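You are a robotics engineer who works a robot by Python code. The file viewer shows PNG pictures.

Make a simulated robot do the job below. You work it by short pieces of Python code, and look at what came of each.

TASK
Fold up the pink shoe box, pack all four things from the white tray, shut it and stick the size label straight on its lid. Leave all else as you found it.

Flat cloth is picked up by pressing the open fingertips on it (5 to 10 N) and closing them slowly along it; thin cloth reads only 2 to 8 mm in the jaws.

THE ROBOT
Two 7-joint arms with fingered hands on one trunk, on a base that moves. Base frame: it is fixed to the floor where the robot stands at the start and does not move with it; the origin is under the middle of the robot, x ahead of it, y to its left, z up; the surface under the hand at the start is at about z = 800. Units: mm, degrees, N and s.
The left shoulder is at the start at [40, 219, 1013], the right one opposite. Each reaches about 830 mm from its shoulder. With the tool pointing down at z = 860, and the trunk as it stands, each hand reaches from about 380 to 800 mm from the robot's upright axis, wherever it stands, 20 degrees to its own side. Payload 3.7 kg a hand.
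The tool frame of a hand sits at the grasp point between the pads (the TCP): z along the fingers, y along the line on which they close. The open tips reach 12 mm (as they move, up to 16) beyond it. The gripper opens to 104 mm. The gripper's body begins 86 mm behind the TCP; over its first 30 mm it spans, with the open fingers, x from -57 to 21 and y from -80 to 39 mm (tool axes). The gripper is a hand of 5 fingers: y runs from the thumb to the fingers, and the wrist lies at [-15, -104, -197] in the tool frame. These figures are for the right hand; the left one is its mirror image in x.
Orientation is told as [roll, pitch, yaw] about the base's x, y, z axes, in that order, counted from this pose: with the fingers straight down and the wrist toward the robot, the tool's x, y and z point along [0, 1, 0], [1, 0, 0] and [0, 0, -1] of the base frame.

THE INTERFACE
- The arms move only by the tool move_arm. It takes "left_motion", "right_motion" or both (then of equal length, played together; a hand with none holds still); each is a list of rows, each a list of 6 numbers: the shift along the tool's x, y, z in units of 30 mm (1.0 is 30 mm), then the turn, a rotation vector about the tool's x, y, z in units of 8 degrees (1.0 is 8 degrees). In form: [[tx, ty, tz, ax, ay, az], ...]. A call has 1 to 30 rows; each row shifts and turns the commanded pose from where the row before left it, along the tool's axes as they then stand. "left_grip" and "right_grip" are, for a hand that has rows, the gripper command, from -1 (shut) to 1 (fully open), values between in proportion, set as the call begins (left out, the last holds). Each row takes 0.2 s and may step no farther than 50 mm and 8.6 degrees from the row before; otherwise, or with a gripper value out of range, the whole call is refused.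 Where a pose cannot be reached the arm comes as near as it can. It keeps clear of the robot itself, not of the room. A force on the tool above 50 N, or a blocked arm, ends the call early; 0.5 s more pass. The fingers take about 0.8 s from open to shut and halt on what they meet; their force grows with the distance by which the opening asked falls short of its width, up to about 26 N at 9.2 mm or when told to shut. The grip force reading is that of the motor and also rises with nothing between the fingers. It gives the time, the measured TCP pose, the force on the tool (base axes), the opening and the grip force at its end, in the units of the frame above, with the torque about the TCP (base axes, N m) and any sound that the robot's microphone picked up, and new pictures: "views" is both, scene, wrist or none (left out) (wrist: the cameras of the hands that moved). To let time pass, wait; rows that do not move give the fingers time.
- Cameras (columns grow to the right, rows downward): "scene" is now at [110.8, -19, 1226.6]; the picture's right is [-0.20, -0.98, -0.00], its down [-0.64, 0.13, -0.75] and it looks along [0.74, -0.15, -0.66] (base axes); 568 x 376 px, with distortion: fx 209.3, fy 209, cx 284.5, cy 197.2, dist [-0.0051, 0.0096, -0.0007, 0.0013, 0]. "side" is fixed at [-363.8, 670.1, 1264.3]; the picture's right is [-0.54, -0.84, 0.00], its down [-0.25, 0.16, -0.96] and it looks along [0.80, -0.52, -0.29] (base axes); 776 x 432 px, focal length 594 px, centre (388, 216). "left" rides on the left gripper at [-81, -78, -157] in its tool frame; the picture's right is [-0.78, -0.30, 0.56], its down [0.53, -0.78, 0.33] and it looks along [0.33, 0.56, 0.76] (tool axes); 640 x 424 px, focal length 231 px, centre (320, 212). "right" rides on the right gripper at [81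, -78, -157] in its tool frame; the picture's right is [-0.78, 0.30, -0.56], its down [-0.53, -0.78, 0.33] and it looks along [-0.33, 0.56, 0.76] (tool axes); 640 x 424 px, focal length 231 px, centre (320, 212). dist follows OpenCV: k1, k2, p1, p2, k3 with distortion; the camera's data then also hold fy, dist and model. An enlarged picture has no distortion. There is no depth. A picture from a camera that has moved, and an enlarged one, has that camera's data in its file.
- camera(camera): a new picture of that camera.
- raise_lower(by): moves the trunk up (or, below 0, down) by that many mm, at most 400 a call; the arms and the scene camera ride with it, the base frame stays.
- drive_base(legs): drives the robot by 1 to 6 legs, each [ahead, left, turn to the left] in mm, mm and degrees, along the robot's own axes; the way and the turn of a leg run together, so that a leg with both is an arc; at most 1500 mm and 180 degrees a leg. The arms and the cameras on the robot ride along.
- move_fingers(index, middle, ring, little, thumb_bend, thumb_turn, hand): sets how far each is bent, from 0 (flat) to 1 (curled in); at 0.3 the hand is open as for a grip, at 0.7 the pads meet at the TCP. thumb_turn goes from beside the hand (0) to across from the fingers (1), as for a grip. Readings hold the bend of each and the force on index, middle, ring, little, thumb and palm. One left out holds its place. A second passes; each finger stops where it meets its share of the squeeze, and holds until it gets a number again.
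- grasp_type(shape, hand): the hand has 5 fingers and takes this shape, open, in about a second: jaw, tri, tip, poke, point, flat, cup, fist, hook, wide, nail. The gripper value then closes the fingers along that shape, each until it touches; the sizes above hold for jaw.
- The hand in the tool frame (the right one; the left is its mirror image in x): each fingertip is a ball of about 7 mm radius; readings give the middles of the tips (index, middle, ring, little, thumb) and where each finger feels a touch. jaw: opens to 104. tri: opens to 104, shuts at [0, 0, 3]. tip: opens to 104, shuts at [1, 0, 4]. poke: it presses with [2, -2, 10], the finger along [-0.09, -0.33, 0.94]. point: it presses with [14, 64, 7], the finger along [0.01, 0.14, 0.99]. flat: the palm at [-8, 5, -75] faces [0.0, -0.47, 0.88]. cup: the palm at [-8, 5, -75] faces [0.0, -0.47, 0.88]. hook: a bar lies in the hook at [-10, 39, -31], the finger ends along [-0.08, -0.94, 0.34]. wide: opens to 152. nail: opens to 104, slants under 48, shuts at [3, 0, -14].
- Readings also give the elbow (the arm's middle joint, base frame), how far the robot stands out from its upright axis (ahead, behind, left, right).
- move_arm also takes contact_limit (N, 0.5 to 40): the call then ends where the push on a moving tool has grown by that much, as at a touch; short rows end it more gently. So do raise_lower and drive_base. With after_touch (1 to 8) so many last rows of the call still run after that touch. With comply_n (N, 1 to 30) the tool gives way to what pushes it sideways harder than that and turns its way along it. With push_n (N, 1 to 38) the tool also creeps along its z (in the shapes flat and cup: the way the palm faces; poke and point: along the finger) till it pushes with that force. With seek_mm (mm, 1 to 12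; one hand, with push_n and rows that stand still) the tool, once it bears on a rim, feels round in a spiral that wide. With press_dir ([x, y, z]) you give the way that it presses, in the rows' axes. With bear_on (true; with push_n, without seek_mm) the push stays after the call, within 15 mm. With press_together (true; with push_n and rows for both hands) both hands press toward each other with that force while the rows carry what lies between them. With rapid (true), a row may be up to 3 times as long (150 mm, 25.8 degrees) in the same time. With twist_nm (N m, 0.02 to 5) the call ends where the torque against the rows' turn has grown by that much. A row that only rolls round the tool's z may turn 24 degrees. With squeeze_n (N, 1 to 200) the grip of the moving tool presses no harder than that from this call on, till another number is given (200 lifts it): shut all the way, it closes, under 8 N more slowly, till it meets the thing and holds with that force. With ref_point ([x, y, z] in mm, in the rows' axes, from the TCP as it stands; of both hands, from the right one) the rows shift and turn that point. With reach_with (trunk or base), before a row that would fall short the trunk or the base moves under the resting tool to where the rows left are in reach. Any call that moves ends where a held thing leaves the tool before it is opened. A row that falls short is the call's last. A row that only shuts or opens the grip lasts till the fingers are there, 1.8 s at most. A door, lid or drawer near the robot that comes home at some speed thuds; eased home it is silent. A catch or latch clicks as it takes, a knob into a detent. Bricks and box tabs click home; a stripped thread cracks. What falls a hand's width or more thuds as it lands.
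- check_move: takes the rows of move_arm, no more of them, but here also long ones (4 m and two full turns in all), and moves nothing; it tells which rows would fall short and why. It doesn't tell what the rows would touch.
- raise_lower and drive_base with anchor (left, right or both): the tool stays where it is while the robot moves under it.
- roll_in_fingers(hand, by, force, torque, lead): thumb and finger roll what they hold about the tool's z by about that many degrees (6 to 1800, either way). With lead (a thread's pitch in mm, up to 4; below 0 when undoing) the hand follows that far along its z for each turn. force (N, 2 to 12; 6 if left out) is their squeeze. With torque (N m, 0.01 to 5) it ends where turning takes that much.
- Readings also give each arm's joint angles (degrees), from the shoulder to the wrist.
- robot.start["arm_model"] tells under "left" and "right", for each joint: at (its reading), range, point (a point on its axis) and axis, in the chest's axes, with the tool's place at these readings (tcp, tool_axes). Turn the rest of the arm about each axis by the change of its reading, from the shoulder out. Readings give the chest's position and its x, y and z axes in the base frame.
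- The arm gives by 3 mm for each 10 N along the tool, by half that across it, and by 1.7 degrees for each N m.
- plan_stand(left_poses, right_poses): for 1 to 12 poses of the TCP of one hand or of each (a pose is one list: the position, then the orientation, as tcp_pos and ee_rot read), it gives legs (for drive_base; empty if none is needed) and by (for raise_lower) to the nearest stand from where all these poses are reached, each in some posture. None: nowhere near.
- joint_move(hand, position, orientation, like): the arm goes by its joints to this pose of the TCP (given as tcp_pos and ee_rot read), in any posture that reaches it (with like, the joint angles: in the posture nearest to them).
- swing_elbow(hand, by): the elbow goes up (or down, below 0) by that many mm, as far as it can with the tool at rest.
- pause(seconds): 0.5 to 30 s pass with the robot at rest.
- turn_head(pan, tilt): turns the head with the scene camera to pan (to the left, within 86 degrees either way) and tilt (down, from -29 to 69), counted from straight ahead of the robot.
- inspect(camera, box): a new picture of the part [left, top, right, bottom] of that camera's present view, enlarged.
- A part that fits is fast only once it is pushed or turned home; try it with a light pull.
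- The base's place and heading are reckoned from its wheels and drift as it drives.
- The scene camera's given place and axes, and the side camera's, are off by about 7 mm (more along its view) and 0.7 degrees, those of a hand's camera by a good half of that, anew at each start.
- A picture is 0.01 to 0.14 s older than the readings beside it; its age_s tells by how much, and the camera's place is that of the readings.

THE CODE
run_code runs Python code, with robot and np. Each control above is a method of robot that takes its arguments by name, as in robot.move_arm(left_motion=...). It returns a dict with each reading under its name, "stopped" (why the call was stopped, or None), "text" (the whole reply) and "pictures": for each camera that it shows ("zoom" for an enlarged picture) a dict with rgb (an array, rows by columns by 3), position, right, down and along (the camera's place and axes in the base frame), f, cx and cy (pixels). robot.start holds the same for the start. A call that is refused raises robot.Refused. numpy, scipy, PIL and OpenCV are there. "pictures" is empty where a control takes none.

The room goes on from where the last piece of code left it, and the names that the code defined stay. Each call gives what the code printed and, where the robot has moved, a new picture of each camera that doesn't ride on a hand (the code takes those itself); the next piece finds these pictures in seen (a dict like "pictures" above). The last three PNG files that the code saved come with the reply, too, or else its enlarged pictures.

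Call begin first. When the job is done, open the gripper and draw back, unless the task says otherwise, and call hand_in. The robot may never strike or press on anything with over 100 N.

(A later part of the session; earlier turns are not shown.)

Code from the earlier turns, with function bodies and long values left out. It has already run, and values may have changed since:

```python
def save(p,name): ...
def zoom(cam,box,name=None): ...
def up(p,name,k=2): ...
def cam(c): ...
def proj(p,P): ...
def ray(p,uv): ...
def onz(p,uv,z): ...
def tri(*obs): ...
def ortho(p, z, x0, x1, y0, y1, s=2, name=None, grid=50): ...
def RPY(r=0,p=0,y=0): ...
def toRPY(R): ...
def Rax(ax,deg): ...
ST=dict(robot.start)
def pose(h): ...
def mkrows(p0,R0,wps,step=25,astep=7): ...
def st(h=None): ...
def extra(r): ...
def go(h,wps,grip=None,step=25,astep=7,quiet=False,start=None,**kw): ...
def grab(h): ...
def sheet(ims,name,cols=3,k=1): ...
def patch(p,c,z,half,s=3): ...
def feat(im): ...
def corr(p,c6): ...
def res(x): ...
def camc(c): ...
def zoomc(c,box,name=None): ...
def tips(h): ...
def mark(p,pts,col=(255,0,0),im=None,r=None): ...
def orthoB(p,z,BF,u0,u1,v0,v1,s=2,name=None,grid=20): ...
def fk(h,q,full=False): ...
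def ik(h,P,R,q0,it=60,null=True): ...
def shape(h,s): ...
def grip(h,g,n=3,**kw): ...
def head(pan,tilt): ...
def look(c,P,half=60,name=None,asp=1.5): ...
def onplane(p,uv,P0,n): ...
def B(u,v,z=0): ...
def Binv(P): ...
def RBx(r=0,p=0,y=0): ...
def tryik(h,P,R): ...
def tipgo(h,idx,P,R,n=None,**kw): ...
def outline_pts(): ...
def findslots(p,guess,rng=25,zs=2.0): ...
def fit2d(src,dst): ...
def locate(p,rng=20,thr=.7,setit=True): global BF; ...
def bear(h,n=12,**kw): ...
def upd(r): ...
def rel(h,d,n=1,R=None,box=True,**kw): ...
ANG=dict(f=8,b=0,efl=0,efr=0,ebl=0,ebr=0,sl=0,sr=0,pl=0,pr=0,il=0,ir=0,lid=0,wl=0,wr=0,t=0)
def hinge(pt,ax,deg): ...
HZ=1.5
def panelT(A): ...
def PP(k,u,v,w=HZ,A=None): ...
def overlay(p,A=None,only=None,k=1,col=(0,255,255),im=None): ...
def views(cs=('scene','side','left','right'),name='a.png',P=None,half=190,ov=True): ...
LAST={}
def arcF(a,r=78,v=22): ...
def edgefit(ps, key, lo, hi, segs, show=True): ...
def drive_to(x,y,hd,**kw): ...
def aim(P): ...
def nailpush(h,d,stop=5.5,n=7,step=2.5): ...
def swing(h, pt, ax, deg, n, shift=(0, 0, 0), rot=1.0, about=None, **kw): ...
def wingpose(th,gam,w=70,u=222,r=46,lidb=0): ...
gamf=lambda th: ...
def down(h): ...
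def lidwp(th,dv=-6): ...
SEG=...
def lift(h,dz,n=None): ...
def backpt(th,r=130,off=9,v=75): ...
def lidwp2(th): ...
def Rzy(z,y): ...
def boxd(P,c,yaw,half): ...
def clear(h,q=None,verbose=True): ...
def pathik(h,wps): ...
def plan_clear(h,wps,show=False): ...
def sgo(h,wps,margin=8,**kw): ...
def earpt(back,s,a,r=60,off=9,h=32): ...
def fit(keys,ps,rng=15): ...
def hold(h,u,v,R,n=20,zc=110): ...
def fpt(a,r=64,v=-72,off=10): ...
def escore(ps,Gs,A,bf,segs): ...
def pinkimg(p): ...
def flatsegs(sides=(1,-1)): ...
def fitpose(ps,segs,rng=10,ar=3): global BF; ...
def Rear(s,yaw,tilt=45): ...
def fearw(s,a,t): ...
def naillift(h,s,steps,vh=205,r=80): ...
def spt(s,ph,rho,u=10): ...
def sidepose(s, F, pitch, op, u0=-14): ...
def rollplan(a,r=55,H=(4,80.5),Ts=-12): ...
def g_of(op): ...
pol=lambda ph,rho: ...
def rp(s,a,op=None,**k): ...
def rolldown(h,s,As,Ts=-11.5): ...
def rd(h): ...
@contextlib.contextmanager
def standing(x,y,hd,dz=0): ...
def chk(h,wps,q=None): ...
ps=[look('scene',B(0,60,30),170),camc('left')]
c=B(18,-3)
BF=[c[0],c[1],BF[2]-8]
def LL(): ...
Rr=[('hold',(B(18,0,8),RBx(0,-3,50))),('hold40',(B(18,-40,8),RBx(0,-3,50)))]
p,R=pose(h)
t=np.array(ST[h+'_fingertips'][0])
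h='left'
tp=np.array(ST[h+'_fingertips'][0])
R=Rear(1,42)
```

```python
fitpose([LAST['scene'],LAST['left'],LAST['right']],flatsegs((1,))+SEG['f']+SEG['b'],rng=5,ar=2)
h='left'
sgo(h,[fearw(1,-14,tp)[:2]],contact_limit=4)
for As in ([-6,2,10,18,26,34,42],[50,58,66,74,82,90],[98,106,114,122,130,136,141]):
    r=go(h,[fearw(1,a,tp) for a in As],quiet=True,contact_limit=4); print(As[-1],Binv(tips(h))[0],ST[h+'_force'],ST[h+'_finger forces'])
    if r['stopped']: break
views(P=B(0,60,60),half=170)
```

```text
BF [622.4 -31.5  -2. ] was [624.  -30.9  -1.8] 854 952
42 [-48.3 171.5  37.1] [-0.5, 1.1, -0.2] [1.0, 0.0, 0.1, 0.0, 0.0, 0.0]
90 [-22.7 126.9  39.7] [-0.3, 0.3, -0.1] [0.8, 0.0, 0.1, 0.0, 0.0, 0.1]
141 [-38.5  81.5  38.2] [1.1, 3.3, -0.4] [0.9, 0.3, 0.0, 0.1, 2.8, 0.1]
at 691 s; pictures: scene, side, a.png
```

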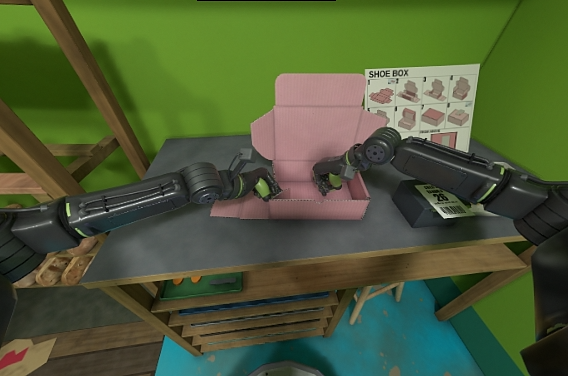

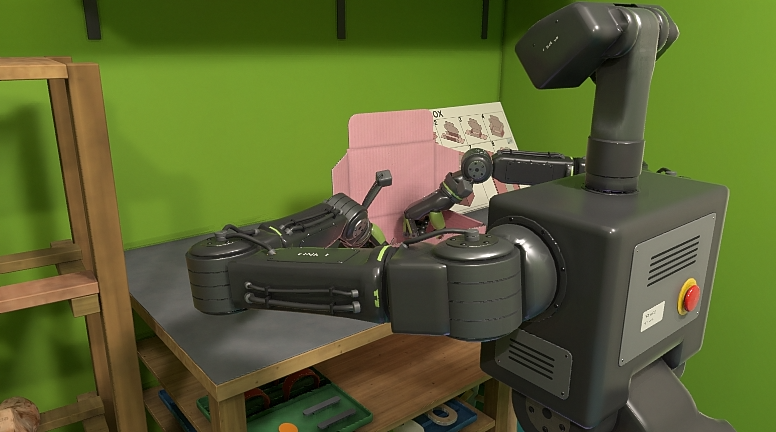

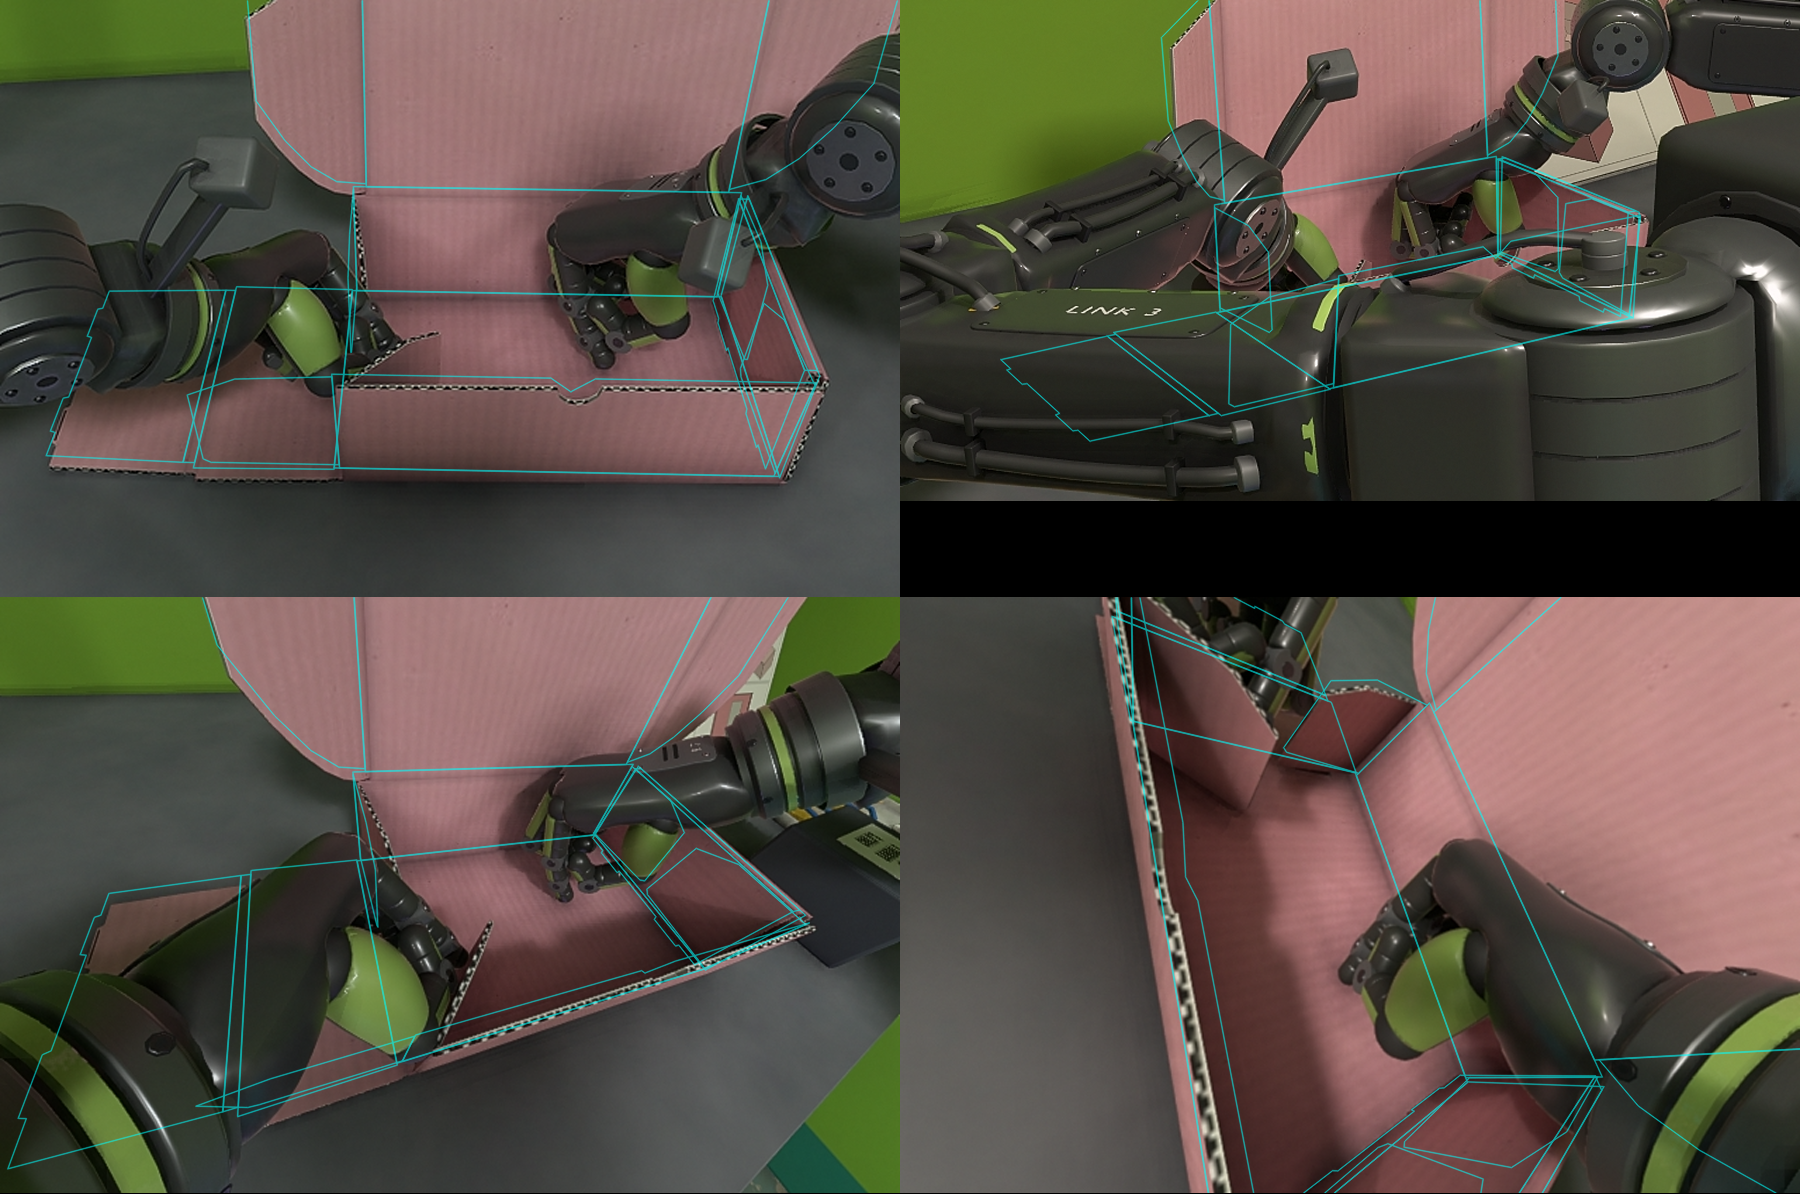

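```python
go(h,[fearw(1,a,tp) for a in (134,124,112,100,90,80)],quiet=True)
p,R=pose(h); sgo(h,[(p+Rax('z',BF[2])@np.array([0,50,30]),R),(B(-30,230,150),Rear(1,20,60))])
ps=[look('scene',B(0,60,30),170),camc('left'),camc('right')]
fitpose(ps,flatsegs((1,))+SEG['f']+SEG['b'],rng=6,ar=2.5)
ANG['efl']=93; fit(['f','b','efl','ebl'],ps,rng=12)
views(P=B(0,60,80),half=170)
```

```text
BF [618.4 -33.5  -1.2] was [622.4 -31.5  -2. ] 347 1078
{'f': 84.0, 'b': 85.0, 'efl': 87.0, 'ebl': 93.0}
at 695 s; pictures: scene, side, a.png
```

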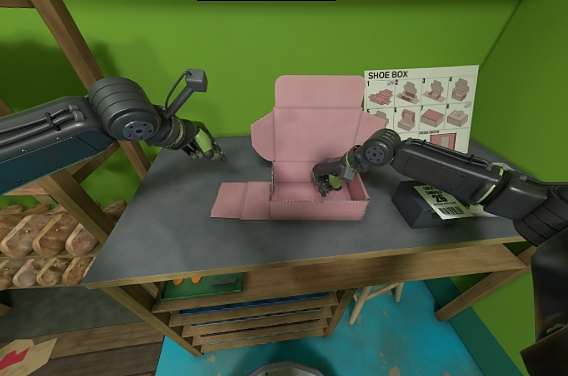

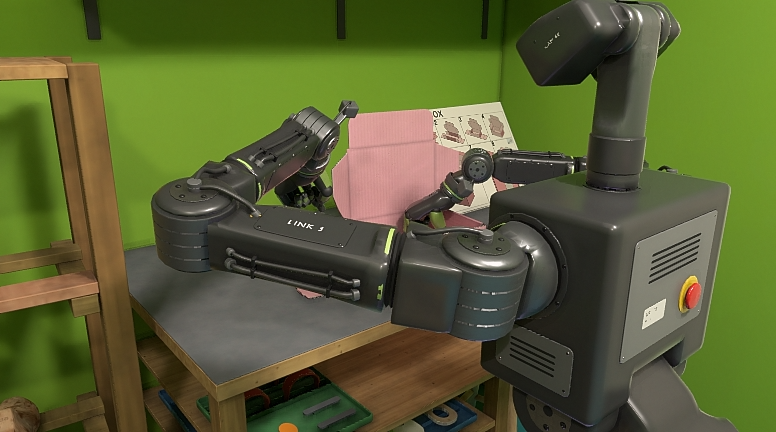

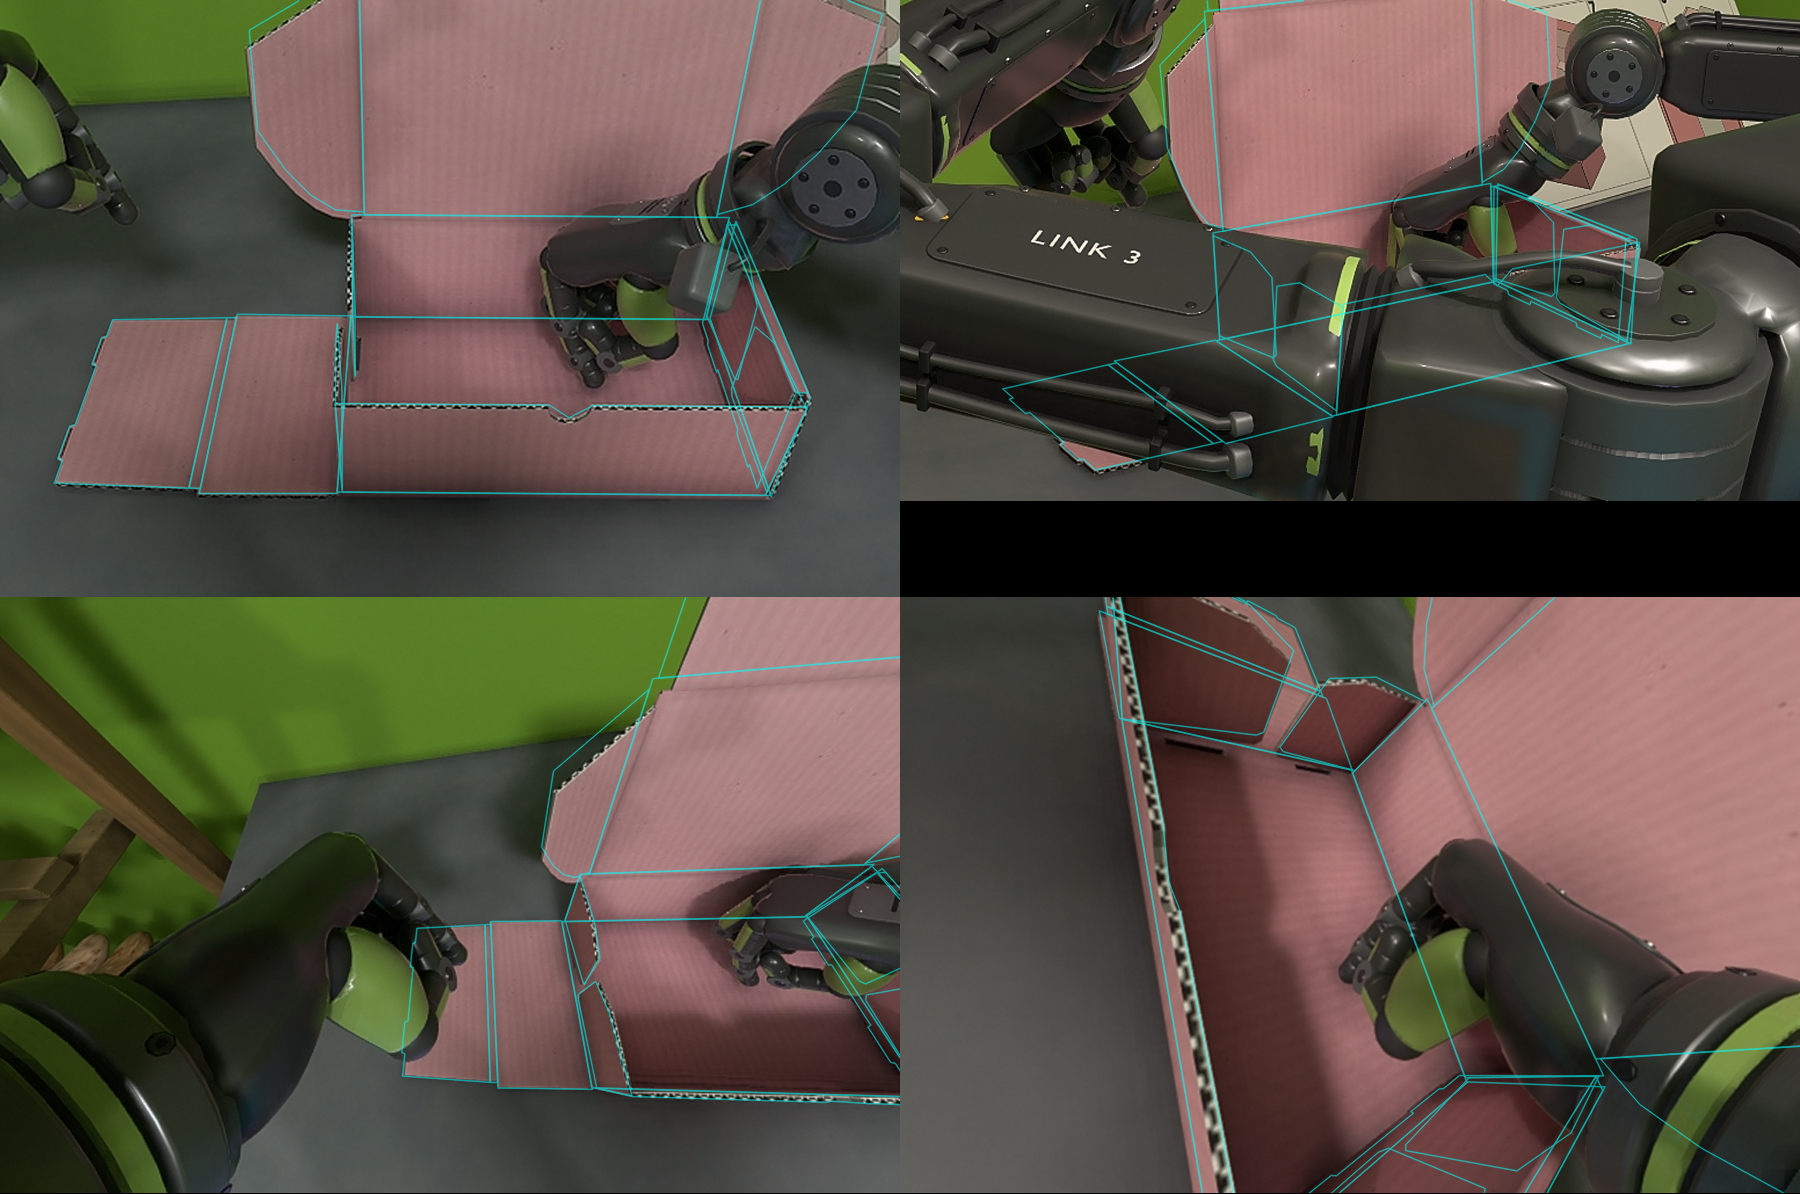

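```python
ANG.update(lid=2,wl=38)
def wpt(s,w,lid,ul=222,r=52,off=9):
    A=dict(ANG); k='wl' if s>0 else 'wr'; A[k]=w; A['lid']=lid
    return PP(k,ul,s*(112+r),HZ+off,A)
print([Binv(wpt(1,w,l)).round() for w,l in ((55,2),(38,2),(20,-6),(0,-10),(-20,-12),(-40,-14))])
Rw=Rzy([np.cos(np.radians(40)),-0.15,-np.sin(np.radians(40))],[0.6,-0.3,0.7])
print(toRPY(Rw))
chk('left',[(str(w),(wpt(1,w,l)-Rw@tp,Rw)) for w,l in ((55,2),(0,-10),(-40,-14))])
Rw=RBx(0,-35,-20); print(Rax('z',-BF[2])@Rw)
chk('left',[(str(w),(wpt(1,w,l)-Rw@tp,Rw)) for w,l in ((55,2),(0,-10),(-40,-14))]); st()
```

```text
[array([ 42., 134., 147.]), array([ 50., 147., 146.]), array([ 72., 158., 148.]), array([ 94., 164., 144.]), array([114., 164., 139.]), array([132., 158., 132.])]
[ 12.7 -49.3 -28.8]
  55 [ 72  29 -71 109   3 -53  62] 0.0 0.0 sh-wr 388 (73, 'upper', 'table')
  0 [ 65  25 -59  97   8 -43  46] 0.0 0.0 sh-wr 435 (44, 'upper', 'table')
  -40 [ 62  18 -53  86   9 -37  37] 0.0 0.0 sh-wr 474 (26, 'upper', 'table')
[[ 0.3  0.8  0.5]
 [ 0.9 -0.3 -0.2]
 [-0.   0.6 -0.8]]
  55 [ 81  28 -71 103  31 -56  55] 0.0 0.0 sh-wr 412 (111, 'upper', 'table')
  0 [ 74  24 -61  90  35 -51  38] 0.0 0.0 sh-wr 459 (82, 'upper', 'table')
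  -40 [ 72  17 -56  79  35 -47  30] 0.0 0.0 sh-wr 497 (67, 'upper', 'table')
L [600.3 197.3 953.9] [-29.7   0.3  18.1] F [ 0.   0.1 -0.6] op 0.0 ff [0.  0.1 0.  0.  0.  0. ] J [100  43 -83 106  70 -67  89]
R [638.6 -62.3 808.1] [-0.2 -3.4 48.3] F [ 0.3  0.4 19.9] op 0.2 ff [19.7  0.   0.1  0.   0.1  0.1] J [ 83  52 -82  96  84 -52   3]
at 695 s; pictures: none, as the robot has not moved
```

```python
Rw=RBx(0,-52,-15)
sgo(h,[(B(0,175,155)-Rw@tp,Rw),(B(25,147,147)-Rw@tp,Rw)])
for w,l in ((38,2),(28,-3),(18,-6),(5,-9),(-8,-11),(-20,-12),(-32,-13)):
    r=sgo(h,(wpt(1,w,l)-Rw@tp,Rw),contact_limit=5); print(w,Binv(tips(h))[0],ST[h+'_force'],ST[h+'_finger forces'])
    if r['stopped']: break
ANG.update(wl=-32,lid=-13)
views(P=B(60,100,120),half=170)
```

```text
38 [ 48.7 145.9 146.8] [-1.0, -0.5, -0.3] [0.1, 0.0, 0.1, 0.0, 0.0, 0.1]
28 [ 61.9 153.2 144.6] [-1.0, -1.3, 0.6] [1.0, 0.0, 0.1, 0.1, 0.0, 0.1]
18 [ 72.4 160.3 149. ] [-1.4, 0.1, 0.4] [1.0, 0.1, 0.1, 0.0, 0.0, 0.0]
5 [ 88.4 162.  146.1] [0.2, -0.3, 0.6] [0.9, 0.1, 0.0, 0.1, 0.0, 0.0]
-8 [ 99.9 163.1 140.8] [-0.7, -0.7, 0.5] [1.2, 0.0, 0.0, 0.0, 0.0, 0.1]
-20 [116.3 163.7 137.5] [-2.2, 0.6, 0.1] [1.7, 0.0, 0.1, 0.0, 0.1, 0.0]
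-32 [125.  160.  136.2] [-1.7, 0.8, 1.1] [1.6, 0.1, 0.0, 0.0, 0.1, 0.1]
at 707 s; pictures: scene, side, a.png
```

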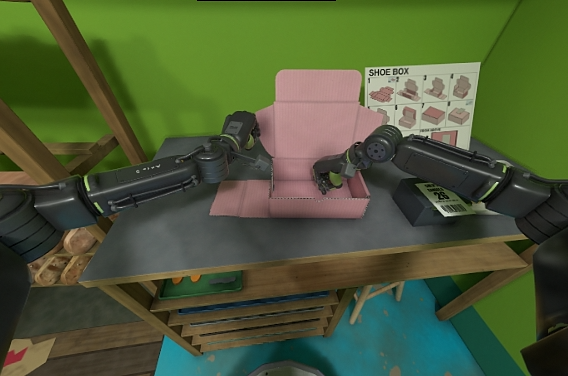

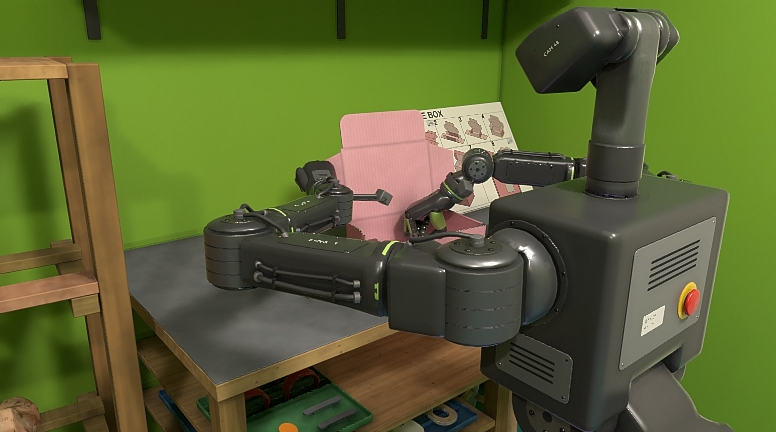

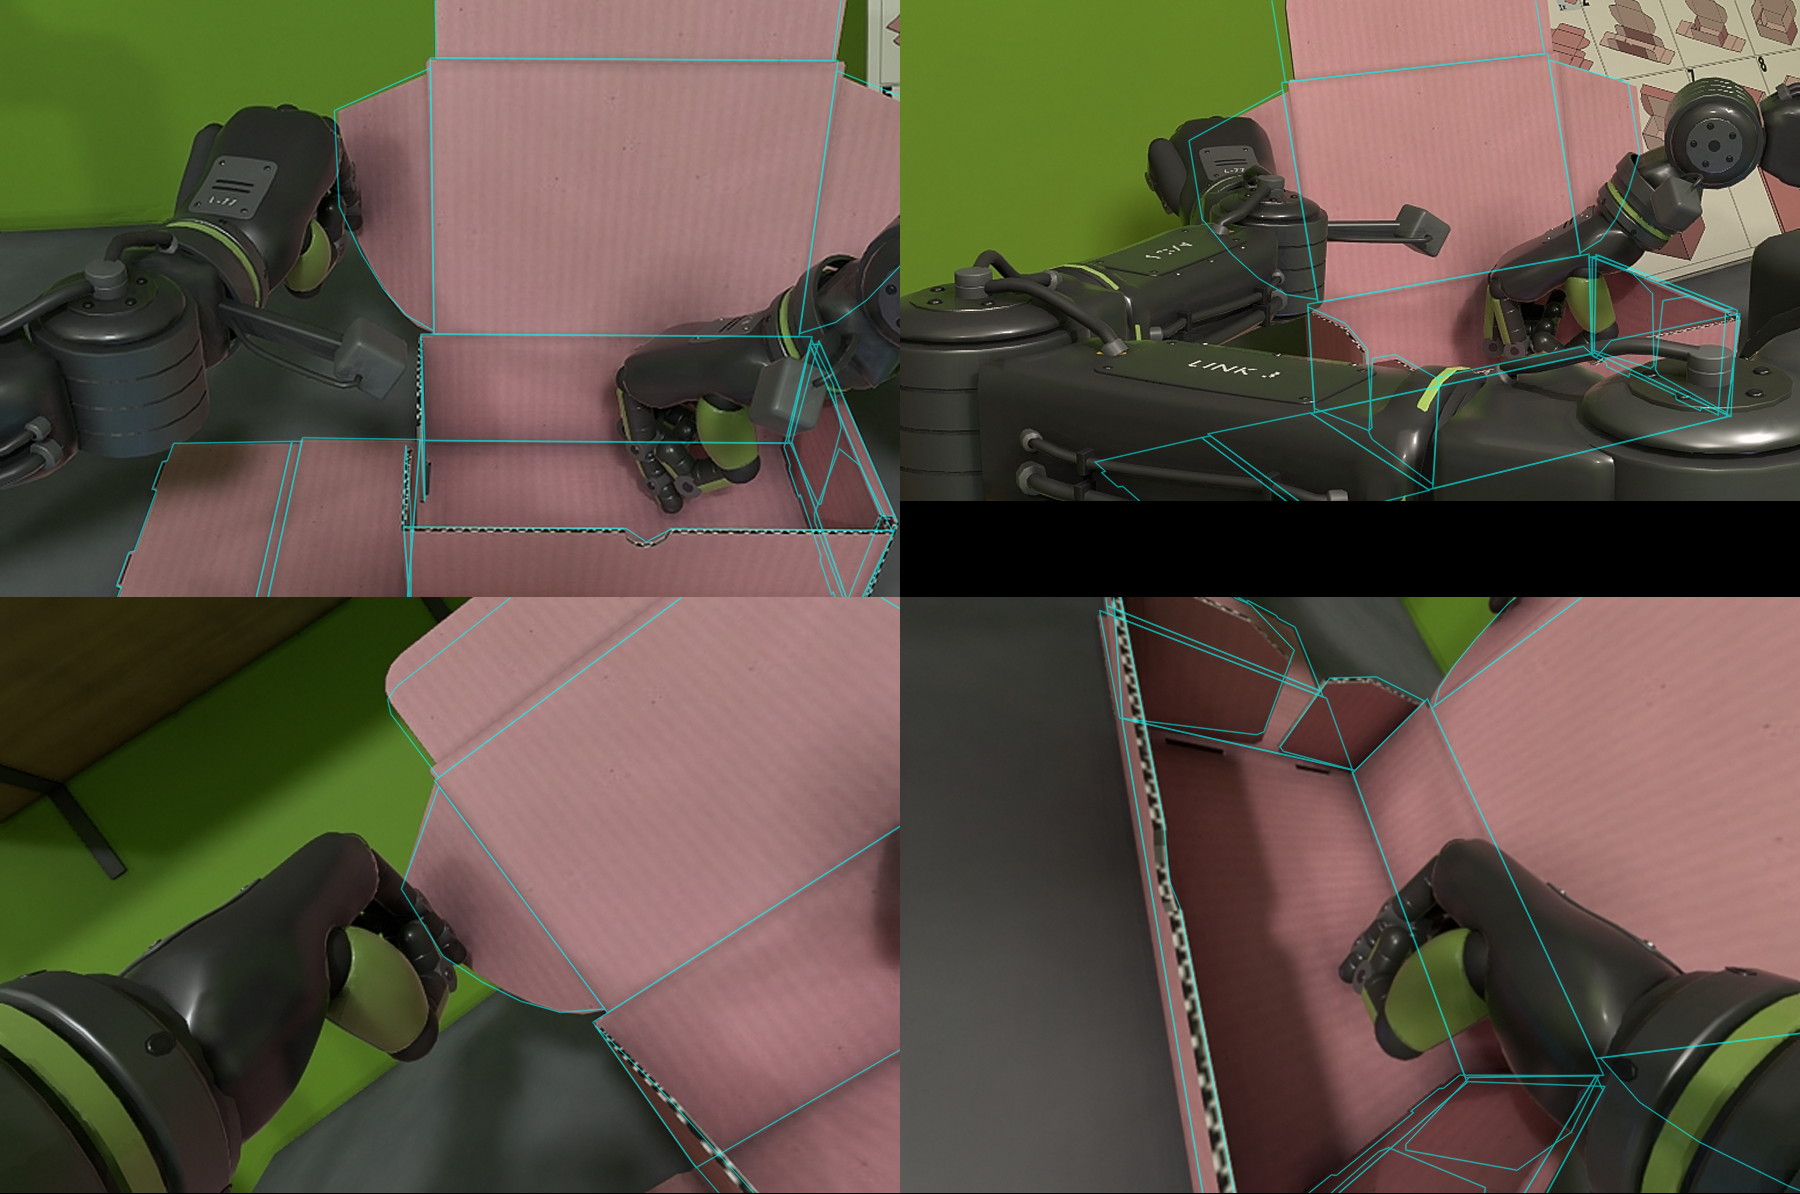

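```python
r=sgo(h,(wpt(1,-42,-14)-Rw@tp,Rw),contact_limit=5); print(Binv(tips(h))[0],ST[h+'_force'],ST[h+'_finger forces'])
upd(robot.pause(seconds=2))
sgo(h,[(B(90,164,144)-Rw@tp,Rw,4),(B(40,180,150)-Rw@tp,Rw,4)])
sgo(h,(B(0,260,150),RBx(0,-20,-30)))
ps=[look('scene',B(60,100,120),170),camc('left'),look('side',B(60,100,150),120)]
ANG.update(wl=5,lid=-2); fit(['lid','wl','lid','wl'],ps,rng=14)
views(P=B(60,100,120),half=170)
```

```text
[131.2 159.  129.9] [-1.2, 1.5, 1.4] [1.9, 0.0, 0.1, 0.1, 0.0, 0.1]
{'lid': -2.0, 'wl': -20.0}
at 713 s; pictures: scene, side, a.png
```

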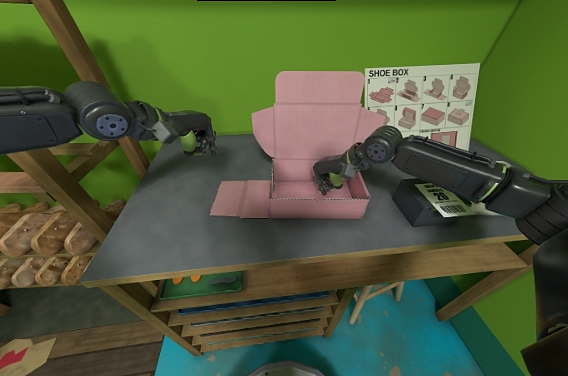

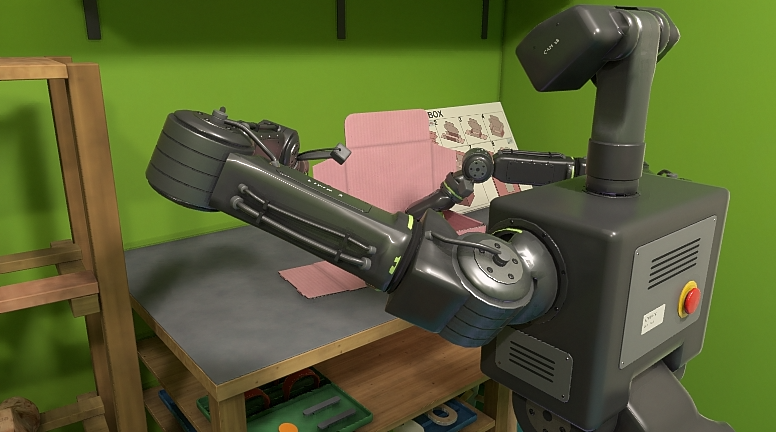

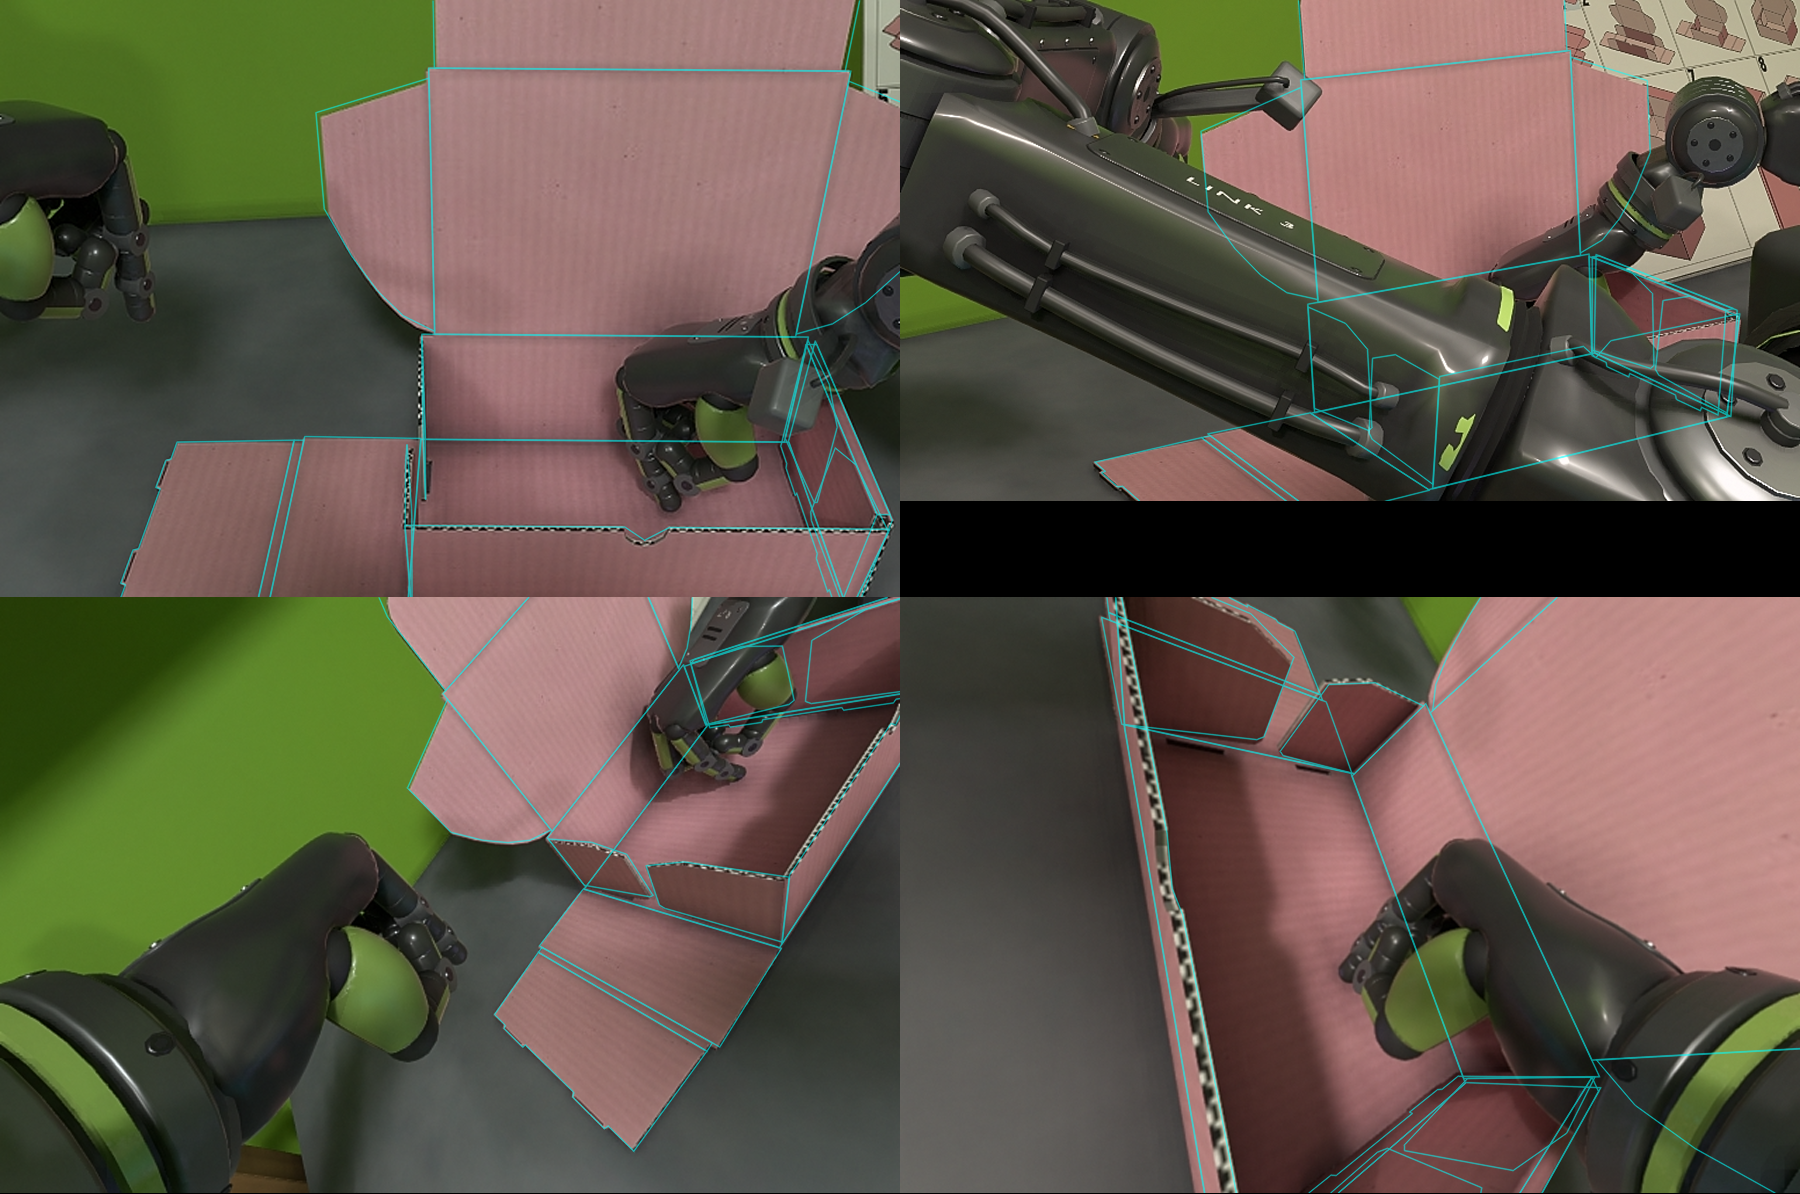

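```python
st(); clear('left'); clear('right')
Rr=[('hold',pose('right'))]
for x,y,hd in ((110,40,0),(110,40,4)):
    print(x,y,hd)
    with standing(x,y,hd): chk('left',LL()[3:]); chk('right',Rr)
drive_to(110,40,2,anchor='both'); st(); clear('left'); clear('right')
```

```text
L [622.7 228.  951.9] [  0.  -20.2 -31.3] F [ 0.2 -0.3 -0.3] op 0.0 ff [0.1 0.  0.  0.  0.  0. ] J [ 126   43 -121  100   96  -26   21]
R [639.  -63.1 809.7] [-0.3 -3.4 48.3] F [-0.5  0.5 21.5] op 0.2 ff [21.2  0.   0.   0.   0.   0. ] J [ 84  52 -82  96  84 -53   3]
left clear [(162, 'fore', 'rack'), (181, 'wrist', 'rack'), (199, 'wrist', 'table')] elbow [ 255.  503. 1138.]
right clear [(66, 'fore', 'disp'), (70, 'wrist', 'table'), (101, 'upper', 'disp')] elbow [ 370. -371.  987.]
110 40 0
  nail [ 72  46 -62  77 111 -79 -59] 0.0 0.0 sh-wr 502 (67, 'wrist', 'table')
  side0 [ 58  39 -21  73 123 -93 -59] 0.0 0.0 sh-wr 515 (26, 'upper', 'table')
  roll90 [ 65  27 -43  85 102 -78 -44] 0.0 0.0 sh-wr 478 (32, 'upper', 'table')
  roll178 [ 77  26 -64  83  96 -83 -38] 0.0 0.0 sh-wr 484 (86, 'upper', 'table')
  hold [ 73  42 -68 100  75 -62   6] 0.0 0.0 sh-wr 425 (38, 'fore', 'disp')
110 40 4
  nail [ 73  39 -62  72 109 -81 -61] 0.0 0.0 sh-wr 517 (67, 'wrist', 'table')
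  side0 [ 62  33 -25  68 121 -94 -60] 0.0 0.0 sh-wr 529 (33, 'upper', 'table')
  roll90 [ 67  21 -46  80 102 -79 -46] 0.0 0.0 sh-wr 493 (37, 'upper', 'table')
  roll178 [ 78  20 -65  78  96 -83 -40] 0.0 0.0 sh-wr 499 (89, 'upper', 'table')
  hold [ 72  49 -67 104  75 -62   8] 0.0 0.0 sh-wr 409 (39, 'fore', 'disp')
base [107.3, 38.6, 1.7] out [583.0, 422.0, 553.0, 508.0]
L [623.2 227.2 950.8] [ -0.2 -20.2 -31.7] F [0.  0.5 0.2] op 0.0 ff [0.  0.1 0.  0.1 0.1 0.1] J [ 134   57 -127  114   86  -29   30]
R [637.7 -63.9 808.7] [-0.1 -3.5 48.1] F [-0.7 -1.4 19.8] op 0.2 ff [20.6  0.   0.1  0.1  0.   0.1] J [ 83  48 -82 102  80 -54   9]
left clear [(156, 'fore', 'rack'), (182, 'wrist', 'rack'), (200, 'wrist', 'table')] elbow [ 273.  524. 1130.]
right clear [(63, 'fore', 'disp'), (70, 'wrist', 'table'), (89, 'upper', 'disp')] elbow [ 387. -389.  984.]
at 716 s; pictures: scene, side
```

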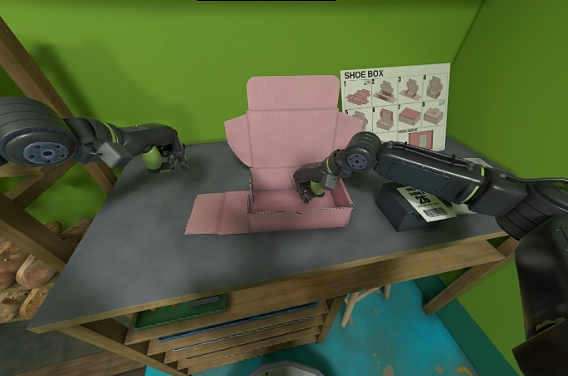

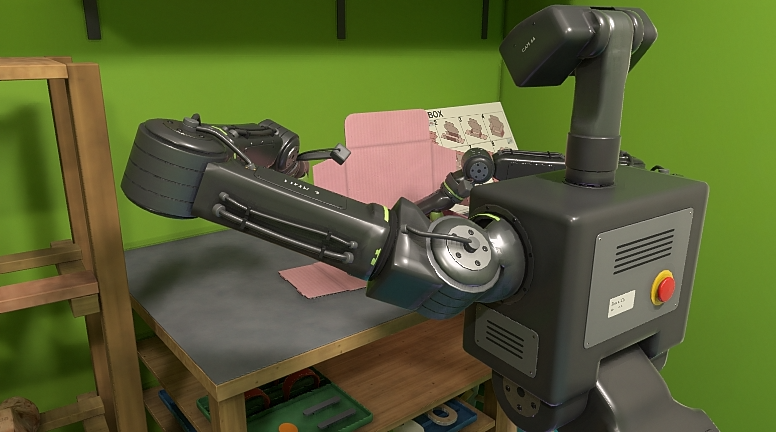

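```python
h='left'; aim(B(0,120,30))
shape(h,'nail'); grip(h,-0.12,3)
R=RBx(0,-6,-90); tt=np.array(ST[h+'_fingertips'][4]); print(ST[h+'_fingertips'])
sgo(h,[(B(10,297,110)-R@tt,R),(B(10,297,40)-R@tt,R)])
ps=[look('scene',B(0,120,30),150),camc('left'),camc('right')]
fitpose(ps,flatsegs((1,))+SEG['f']+SEG['b'],rng=6,ar=2.5)
R=RBx(0,-6,-90)
sgo(h,(B(10,297,20)-R@tt,R))
go(h,(B(10,297,2)-R@tt,R,9),contact_limit=2.5,quiet=True); print(Binv(tips(h)),ST[h+'_finger forces'])
nailpush(h,(0,-1))
views(P=B(0,220,30),half=110)
```

```text
[[-0.6, 29.4, -14.4], [8.8, -4.1, -46.8], [24.8, -7.2, -55.8], [36.5, -7.9, -62.1], [-1.0, -31.0, -14.3]]
BF [618.4 -33.9  -1.2] was [618.4 -33.5  -1.2] 1082 1085
  >> stopped in row 9 (left hand): the force on the tool changed by as much as was asked; the commanded pose now lies on the row's line, as far along as the tool got
[[ 10.9 238.1  11.2]
 [ 20.3 274.8  40. ]
 [ 36.3 278.8  48.6]
 [ 48.  280.2  54.8]
 [ 10.1 298.4   6.1]] [0.0, 0.0, 0.0, 0.0, 0.0, 0.0]
[ 10.  297.2   8.1] f 1.6 [0.1 1.6 2.1] 3.2 [3.1, -33.7, -6.6]
[ 10.6 292.6   7.6] f 0.1 [0.  0.1 0.8] 1.4 [0.8, -32.6, -7.1]
[ 10.  291.3   7.2] f 1.3 [-0.2  1.3  1.4] 2.0 [1.7, -34.3, -7.0]
[  9.3 291.3   7.1] f 1.8 [-0.1  1.8  2.9] 2.8 [1.6, -31.0, -8.2]
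[  9.3 289.    8.5] f 6.1 [0.8 6.1 2.5] 7.2 [0.9, -28.2, -7.9]
at 731 s; pictures: scene, side, a.png
```

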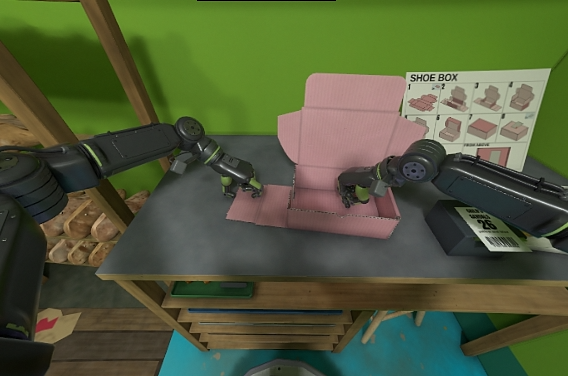

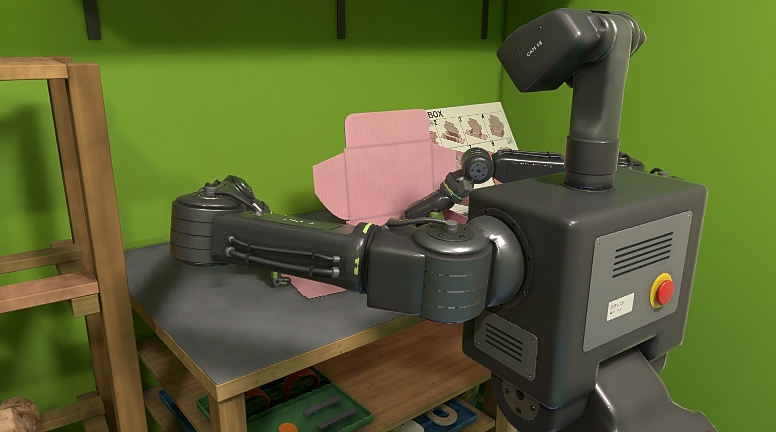

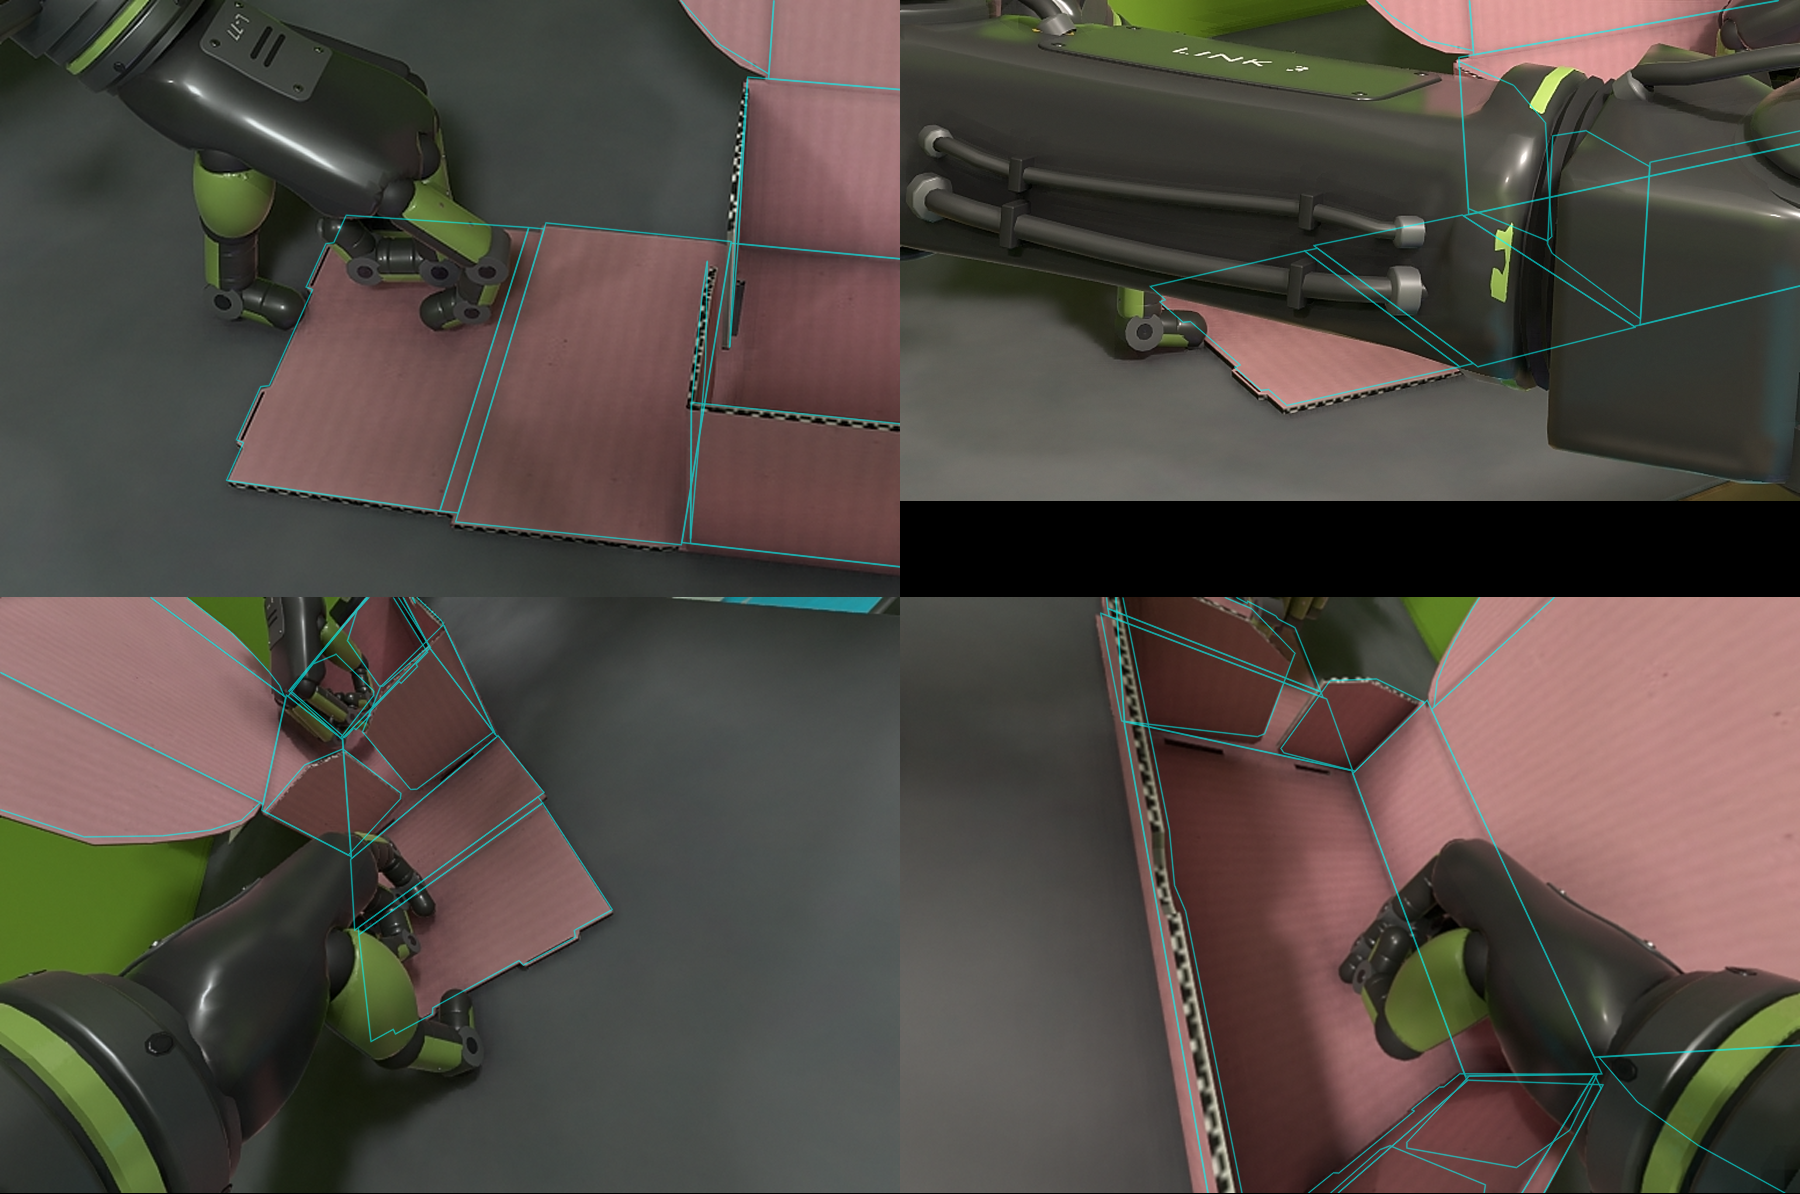

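```python
d=naillift(h,1,[(6,3),(14,6),(23,7),(32,7),(40,6),(48,6)]); print(d); st(h); clear(h)
views(P=B(0,220,50),half=110)
```

```text
6 [ 10.  290.7  13.1] fr 6.1 [ 2.3  4.7 -0.1] [0.0, 0.1, 0.1, 0.0, 5.1, 0.0]
14 [ 10.  287.8  24. ] fr 4.7 [0.1 7.7 1.5] [0.0, 0.0, 0.0, 0.0, 8.6, 0.0]
23 [ 11.3 282.7  36.9] fr 7.8 [-0.2  9.   1.9] [0.0, 0.0, 0.0, 0.0, 9.9, 0.1]
32 [  9.9 275.8  50.1] fr 9.0 [0.  5.1 1.6] [0.0, 0.0, 0.0, 0.1, 5.5, 0.1]
40 [ 10.6 268.1  61.1] fr 5.2 [0.9 6.6 2.4] [0.1, 0.1, 0.0, 0.0, 7.3, 0.1]
48 [ 10.  259.4  69.2] fr 6.6 [0.4 6.  5.1] [0.0, 0.0, 0.0, 0.0, 7.3, 0.1]
48
L [634.2 205.5 842.3] [ -0.2  29.4 -90.9] F [0.4 6.  5.1] op 45.8 ff [0.  0.  0.  0.  7.3 0.1] J [ 111   23 -115   72  120  -76  -50]
left clear [(104, 'wrist', 'table'), (156, 'upper', 'rack'), (163, 'fore', 'rack')] elbow [ 419.  380. 1104.]
at 740 s; pictures: scene, side, a.png
```

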